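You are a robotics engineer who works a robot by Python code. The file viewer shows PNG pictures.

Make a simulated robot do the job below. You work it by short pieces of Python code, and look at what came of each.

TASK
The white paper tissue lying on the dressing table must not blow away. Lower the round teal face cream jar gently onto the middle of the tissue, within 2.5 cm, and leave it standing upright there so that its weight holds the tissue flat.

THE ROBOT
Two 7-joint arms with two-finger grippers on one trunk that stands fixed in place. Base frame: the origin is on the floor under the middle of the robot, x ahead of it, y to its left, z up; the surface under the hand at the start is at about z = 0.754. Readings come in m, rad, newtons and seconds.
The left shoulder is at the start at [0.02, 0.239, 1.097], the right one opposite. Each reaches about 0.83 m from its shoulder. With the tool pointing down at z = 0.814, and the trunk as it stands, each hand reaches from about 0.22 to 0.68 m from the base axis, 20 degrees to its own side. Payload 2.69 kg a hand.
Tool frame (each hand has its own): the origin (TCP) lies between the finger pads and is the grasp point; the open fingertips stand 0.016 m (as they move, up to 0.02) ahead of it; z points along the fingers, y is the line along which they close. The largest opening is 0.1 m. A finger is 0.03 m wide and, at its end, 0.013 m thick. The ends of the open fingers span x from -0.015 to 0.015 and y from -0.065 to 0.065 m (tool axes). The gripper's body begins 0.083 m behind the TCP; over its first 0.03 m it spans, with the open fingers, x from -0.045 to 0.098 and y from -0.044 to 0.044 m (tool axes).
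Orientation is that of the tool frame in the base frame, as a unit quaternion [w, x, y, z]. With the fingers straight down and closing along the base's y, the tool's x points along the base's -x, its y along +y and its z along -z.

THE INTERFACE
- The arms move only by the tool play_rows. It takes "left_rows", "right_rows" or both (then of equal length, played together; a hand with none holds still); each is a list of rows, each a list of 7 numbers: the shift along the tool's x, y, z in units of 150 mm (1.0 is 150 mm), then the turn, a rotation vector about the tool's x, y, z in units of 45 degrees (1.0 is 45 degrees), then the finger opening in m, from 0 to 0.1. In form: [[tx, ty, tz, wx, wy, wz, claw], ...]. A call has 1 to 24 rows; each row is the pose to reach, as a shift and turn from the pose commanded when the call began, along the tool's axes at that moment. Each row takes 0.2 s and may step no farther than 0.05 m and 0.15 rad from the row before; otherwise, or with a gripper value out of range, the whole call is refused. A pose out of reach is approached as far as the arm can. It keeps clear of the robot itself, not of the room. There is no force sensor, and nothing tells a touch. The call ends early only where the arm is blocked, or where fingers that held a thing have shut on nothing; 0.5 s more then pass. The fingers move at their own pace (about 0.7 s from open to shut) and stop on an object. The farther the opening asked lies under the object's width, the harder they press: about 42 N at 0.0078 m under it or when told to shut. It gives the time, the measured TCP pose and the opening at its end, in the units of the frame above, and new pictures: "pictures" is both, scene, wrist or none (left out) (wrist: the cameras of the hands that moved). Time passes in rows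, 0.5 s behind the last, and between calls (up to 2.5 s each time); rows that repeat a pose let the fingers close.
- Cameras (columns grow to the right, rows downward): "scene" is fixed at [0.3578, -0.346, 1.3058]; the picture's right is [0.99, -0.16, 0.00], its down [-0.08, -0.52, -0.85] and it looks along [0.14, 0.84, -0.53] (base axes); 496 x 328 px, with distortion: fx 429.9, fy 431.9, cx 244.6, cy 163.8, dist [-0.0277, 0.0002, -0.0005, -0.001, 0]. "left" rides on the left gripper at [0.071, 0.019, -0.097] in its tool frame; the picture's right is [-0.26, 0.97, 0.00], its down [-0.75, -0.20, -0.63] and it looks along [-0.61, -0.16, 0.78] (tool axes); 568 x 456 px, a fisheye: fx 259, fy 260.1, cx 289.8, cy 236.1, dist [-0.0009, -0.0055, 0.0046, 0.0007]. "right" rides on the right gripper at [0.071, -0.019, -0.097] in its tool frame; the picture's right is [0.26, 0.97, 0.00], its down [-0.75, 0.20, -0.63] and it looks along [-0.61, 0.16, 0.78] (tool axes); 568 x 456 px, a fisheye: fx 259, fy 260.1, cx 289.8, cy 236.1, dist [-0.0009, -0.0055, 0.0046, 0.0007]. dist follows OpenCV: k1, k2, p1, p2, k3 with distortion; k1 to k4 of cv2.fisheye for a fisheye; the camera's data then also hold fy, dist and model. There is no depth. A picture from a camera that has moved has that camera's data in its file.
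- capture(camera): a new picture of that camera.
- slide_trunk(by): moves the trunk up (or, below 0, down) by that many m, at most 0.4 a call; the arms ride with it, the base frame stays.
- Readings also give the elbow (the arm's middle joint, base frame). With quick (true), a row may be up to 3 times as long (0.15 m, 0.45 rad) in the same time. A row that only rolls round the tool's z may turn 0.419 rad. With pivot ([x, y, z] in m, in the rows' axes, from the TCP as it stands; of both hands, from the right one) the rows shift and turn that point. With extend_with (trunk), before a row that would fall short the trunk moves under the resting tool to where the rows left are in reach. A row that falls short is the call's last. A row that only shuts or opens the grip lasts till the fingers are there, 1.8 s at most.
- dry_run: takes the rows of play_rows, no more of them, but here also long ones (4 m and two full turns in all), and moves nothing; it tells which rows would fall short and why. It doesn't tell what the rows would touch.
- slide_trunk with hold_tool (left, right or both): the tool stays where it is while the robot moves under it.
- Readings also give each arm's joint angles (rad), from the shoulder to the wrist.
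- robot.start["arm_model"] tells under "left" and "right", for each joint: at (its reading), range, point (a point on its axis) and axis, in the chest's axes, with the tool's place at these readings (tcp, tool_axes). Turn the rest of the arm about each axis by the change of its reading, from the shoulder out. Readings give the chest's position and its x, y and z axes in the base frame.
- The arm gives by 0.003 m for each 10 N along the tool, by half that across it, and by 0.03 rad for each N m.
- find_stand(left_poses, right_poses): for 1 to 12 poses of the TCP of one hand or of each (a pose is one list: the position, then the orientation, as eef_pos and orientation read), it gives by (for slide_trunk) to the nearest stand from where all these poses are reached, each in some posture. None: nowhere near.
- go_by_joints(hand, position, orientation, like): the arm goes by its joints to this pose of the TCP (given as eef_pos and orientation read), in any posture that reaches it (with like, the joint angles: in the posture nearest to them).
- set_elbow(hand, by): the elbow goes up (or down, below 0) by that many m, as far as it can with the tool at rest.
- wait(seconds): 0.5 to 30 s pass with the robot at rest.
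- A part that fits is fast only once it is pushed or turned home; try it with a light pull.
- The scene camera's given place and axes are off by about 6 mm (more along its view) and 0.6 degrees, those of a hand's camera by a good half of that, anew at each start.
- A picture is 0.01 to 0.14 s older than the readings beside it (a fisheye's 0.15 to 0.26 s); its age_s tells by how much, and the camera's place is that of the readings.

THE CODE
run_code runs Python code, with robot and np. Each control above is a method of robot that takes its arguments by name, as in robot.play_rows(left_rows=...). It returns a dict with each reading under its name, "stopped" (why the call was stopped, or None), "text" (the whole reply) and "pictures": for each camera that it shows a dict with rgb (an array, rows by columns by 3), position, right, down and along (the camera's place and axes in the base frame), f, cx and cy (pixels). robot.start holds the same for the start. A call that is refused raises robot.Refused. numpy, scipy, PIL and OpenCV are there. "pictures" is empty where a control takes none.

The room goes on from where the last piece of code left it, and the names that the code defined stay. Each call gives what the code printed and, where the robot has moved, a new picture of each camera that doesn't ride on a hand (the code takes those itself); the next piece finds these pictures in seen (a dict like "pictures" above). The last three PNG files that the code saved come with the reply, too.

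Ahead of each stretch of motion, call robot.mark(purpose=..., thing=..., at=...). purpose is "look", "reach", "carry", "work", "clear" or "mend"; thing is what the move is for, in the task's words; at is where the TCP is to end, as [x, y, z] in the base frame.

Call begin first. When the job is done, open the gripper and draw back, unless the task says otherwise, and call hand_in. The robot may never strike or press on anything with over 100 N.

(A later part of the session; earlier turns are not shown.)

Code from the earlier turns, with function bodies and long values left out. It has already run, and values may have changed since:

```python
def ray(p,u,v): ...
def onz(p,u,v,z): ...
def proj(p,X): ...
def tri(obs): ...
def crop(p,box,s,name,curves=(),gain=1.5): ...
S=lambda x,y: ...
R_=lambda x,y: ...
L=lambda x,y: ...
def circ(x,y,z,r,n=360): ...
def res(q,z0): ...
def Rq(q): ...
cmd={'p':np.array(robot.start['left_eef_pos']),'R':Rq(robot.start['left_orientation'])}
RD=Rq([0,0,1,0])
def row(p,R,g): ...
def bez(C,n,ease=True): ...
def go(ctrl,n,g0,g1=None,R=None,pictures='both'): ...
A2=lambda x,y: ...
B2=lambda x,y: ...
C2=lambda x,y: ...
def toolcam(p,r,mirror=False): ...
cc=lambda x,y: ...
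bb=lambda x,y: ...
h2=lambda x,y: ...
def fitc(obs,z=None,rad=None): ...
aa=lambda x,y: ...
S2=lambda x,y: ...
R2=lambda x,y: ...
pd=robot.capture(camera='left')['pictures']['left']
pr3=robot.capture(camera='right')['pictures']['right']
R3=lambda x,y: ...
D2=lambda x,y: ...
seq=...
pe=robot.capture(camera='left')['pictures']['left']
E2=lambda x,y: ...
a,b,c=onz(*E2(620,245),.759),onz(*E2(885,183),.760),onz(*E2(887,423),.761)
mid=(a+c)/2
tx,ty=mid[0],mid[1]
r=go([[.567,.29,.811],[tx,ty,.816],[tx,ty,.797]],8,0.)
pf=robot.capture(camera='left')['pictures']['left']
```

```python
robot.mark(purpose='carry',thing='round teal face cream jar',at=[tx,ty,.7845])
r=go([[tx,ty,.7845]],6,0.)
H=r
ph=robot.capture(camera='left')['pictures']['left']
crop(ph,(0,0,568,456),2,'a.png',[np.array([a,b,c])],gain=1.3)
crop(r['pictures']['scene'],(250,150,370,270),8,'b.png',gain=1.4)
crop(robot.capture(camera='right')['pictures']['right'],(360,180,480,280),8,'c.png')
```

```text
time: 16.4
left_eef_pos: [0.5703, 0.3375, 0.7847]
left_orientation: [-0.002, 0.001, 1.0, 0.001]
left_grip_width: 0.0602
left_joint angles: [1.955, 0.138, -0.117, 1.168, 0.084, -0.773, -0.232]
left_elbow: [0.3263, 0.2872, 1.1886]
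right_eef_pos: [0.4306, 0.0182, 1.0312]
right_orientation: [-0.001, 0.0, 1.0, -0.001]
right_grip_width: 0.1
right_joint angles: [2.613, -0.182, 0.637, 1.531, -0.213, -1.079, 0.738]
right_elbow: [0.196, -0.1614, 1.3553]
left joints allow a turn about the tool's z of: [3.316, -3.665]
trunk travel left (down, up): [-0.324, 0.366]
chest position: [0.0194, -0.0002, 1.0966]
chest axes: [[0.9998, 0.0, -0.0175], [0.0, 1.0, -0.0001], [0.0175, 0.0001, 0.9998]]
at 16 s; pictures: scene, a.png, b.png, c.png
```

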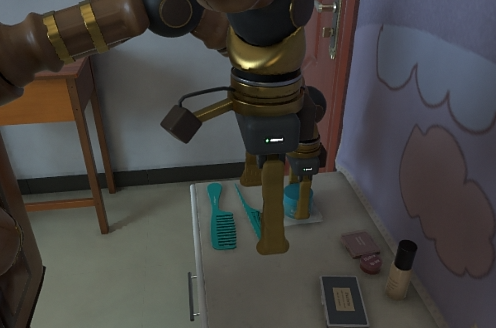

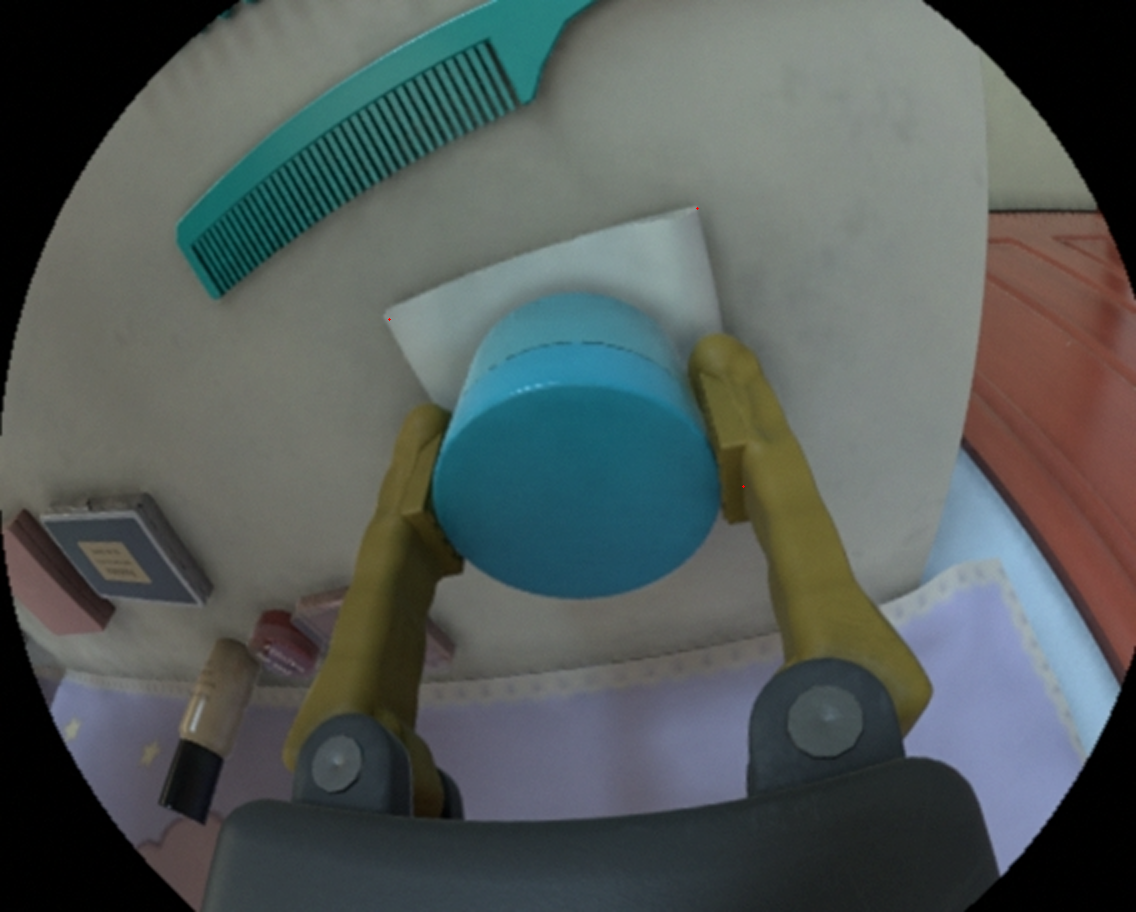

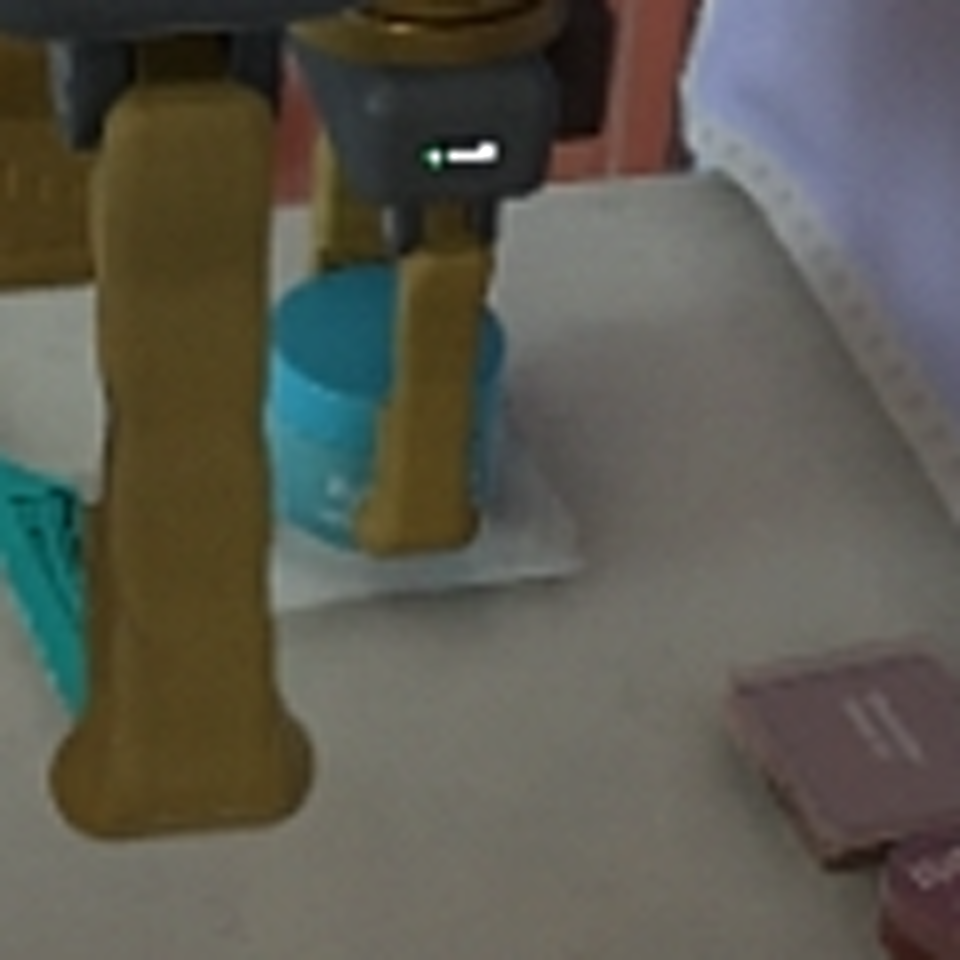

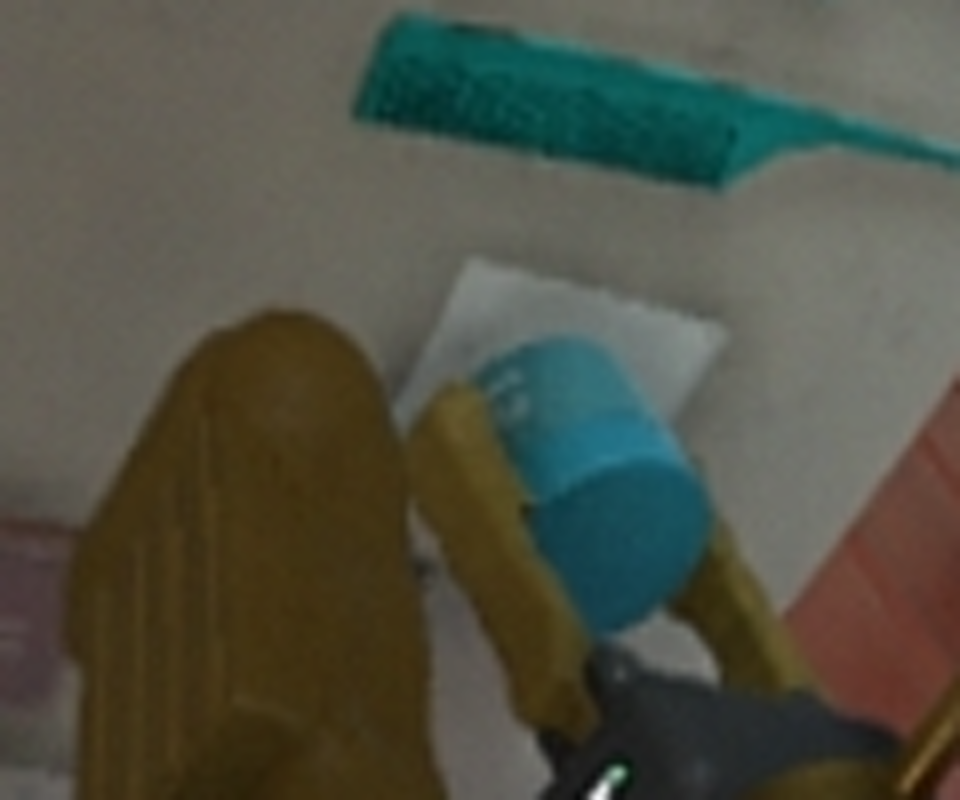

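```python
end=[.52,.345,.92]
robot.mark(purpose='clear',thing='round teal face cream jar',at=end)
p0=cmd['p'].copy()
pts,u=bez([p0,[tx,ty,.85],[tx,ty,.89],end],9)
rows=[row(p0,RD,.088)]+[row(p,RD,.088+.012*k) for p,k in zip(pts,u)]
r=robot.play_rows(left_rows=rows,pictures='both');cmd['p']=pts[-1]
print(r['text'])
pz=robot.capture(camera='left')['pictures']['left']
crop(pz,(0,0,568,456),2,'a.png',gain=1.3)
crop(r['pictures']['scene'],(250,150,370,270),8,'b.png',gain=1.4)
crop(pz,(210,110,350,250),7,'c.png',gain=1.4)
```

```text
time: 19.2
left_eef_pos: [0.5192, 0.3445, 0.9194]
left_orientation: [-0.001, 0.002, 1.0, 0.0]
left_grip_width: 0.0987
left_joint angles: [2.372, 0.134, -0.176, 1.506, 0.042, -0.843, -0.25]
left_elbow: [0.261, 0.2878, 1.3066]
right_eef_pos: [0.4305, 0.0181, 1.0312]
right_orientation: [-0.001, 0.0, 1.0, -0.001]
right_grip_width: 0.1
right_joint angles: [2.613, -0.182, 0.637, 1.529, -0.213, -1.079, 0.737]
right_elbow: [0.196, -0.1614, 1.3553]
left joints allow a turn about the tool's z of: [3.316, -3.491]
trunk travel left (down, up): [-0.324, 0.366]
chest position: [0.0193, -0.0002, 1.0966]
chest axes: [[0.9999, 0.0, -0.0173], [0.0, 1.0, -0.0001], [0.0173, 0.0001, 0.9999]]
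at 19 s; pictures: scene, a.png, b.png, c.png
```

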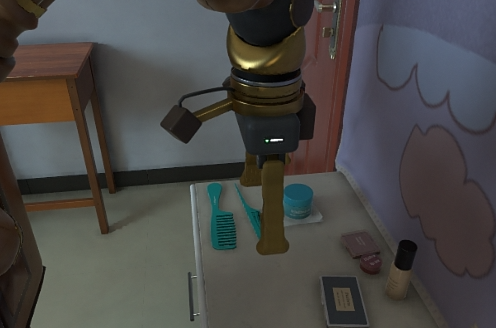

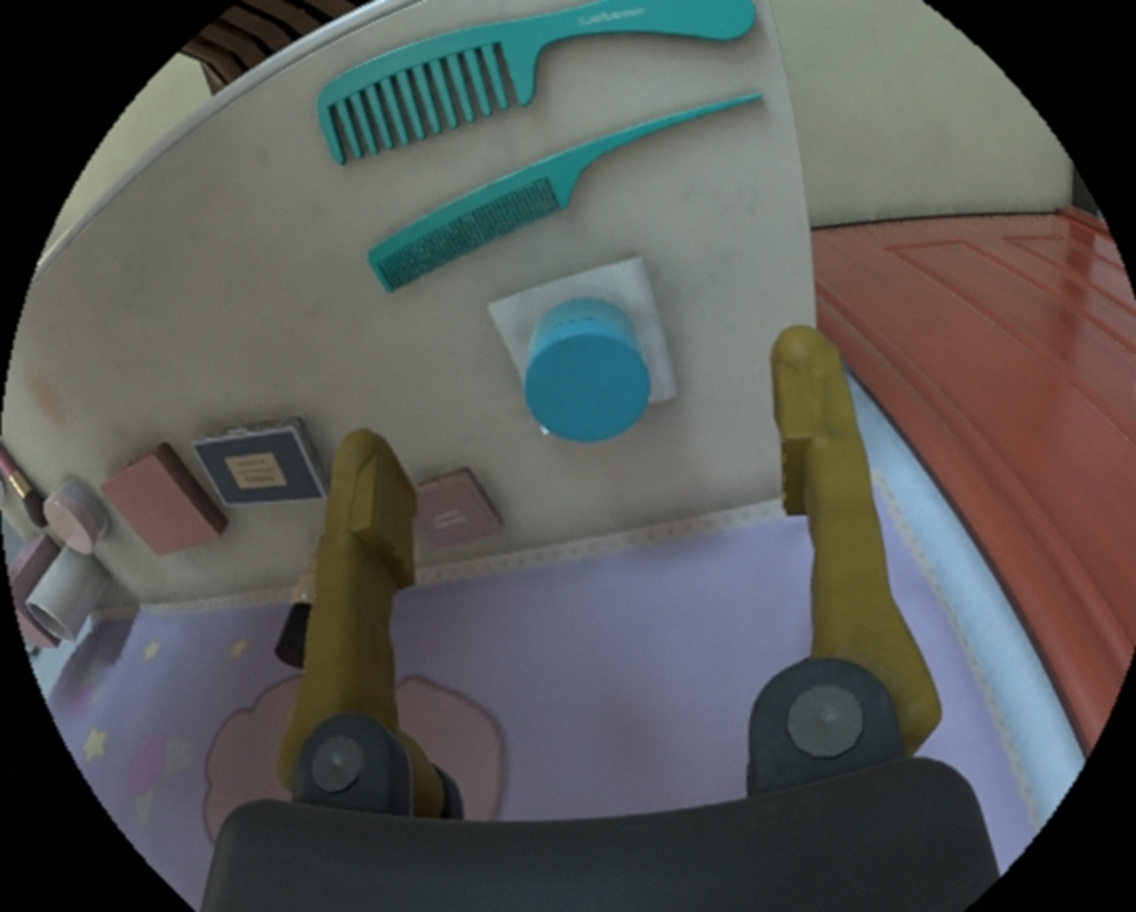

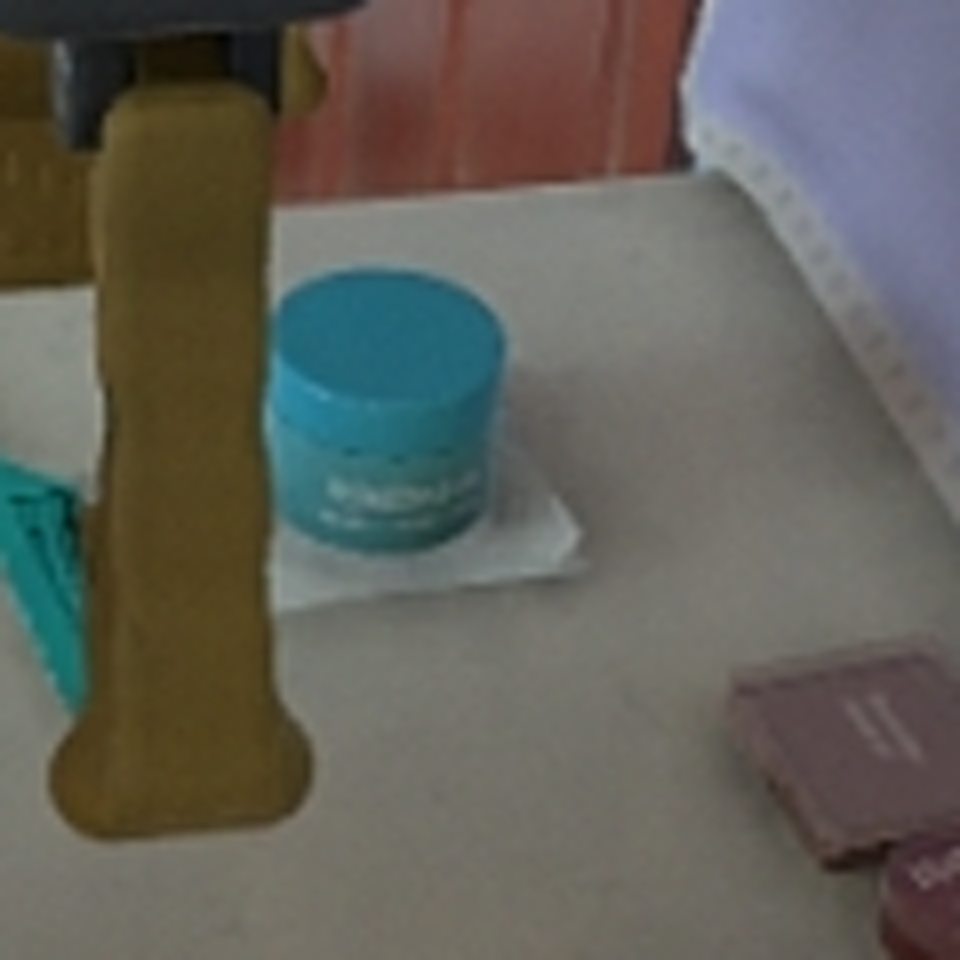

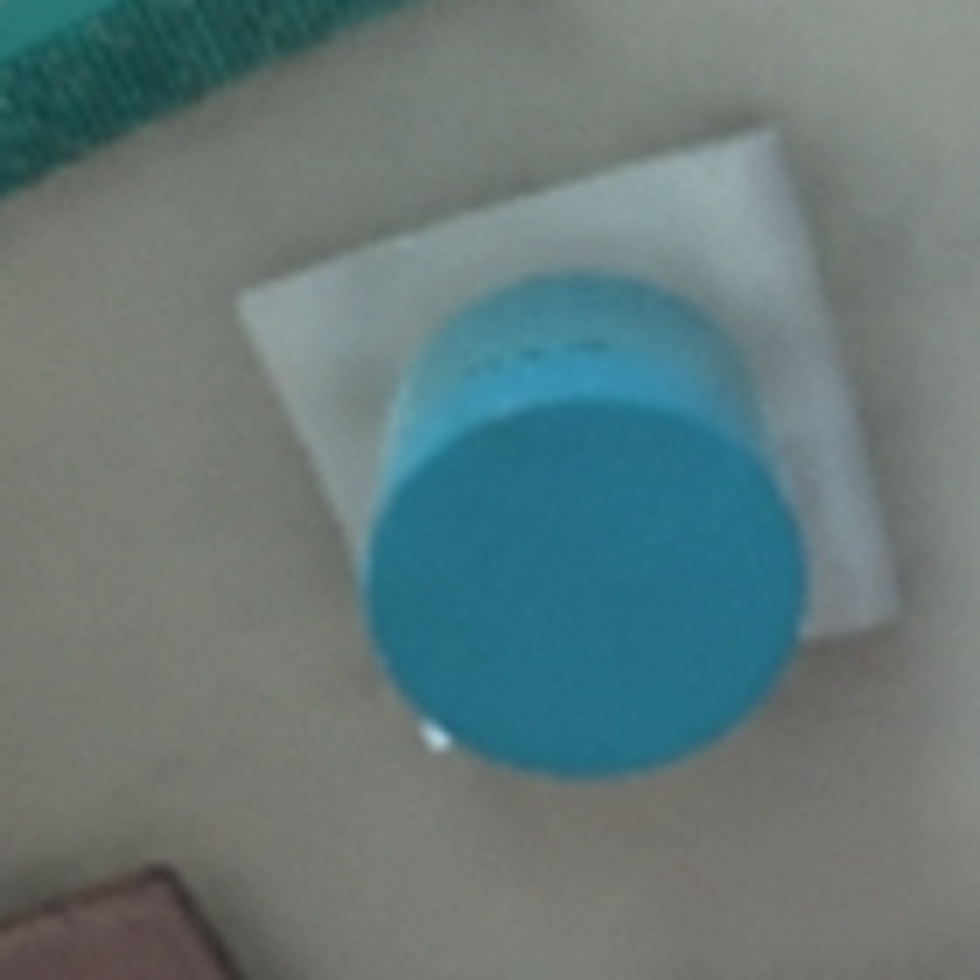

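```python
Z=lambda x,y:(pz,210+(x+.5)/7-.5,110+(y+.5)/7-.5)
m=np.mean([onz(*Z(*k),.758) for k in[(236,298),(775,127),(902,615),(437,753)]],0)
j,_=fitc([Z(*k) for k in[(366,590),(440,445),(590,397),(745,450),(808,580),(735,730),(585,780)]],z=.802)
print(m,j,np.linalg.norm(m[:2]-j[:2]))
```

```text
[0.5693 0.3348 0.758 ] [0.569  0.3343 0.0303] 0.0005943041412529001
at 19 s; pictures: none, as the robot has not moved
```

Request:
hand_in()

```text
Handed in.
```

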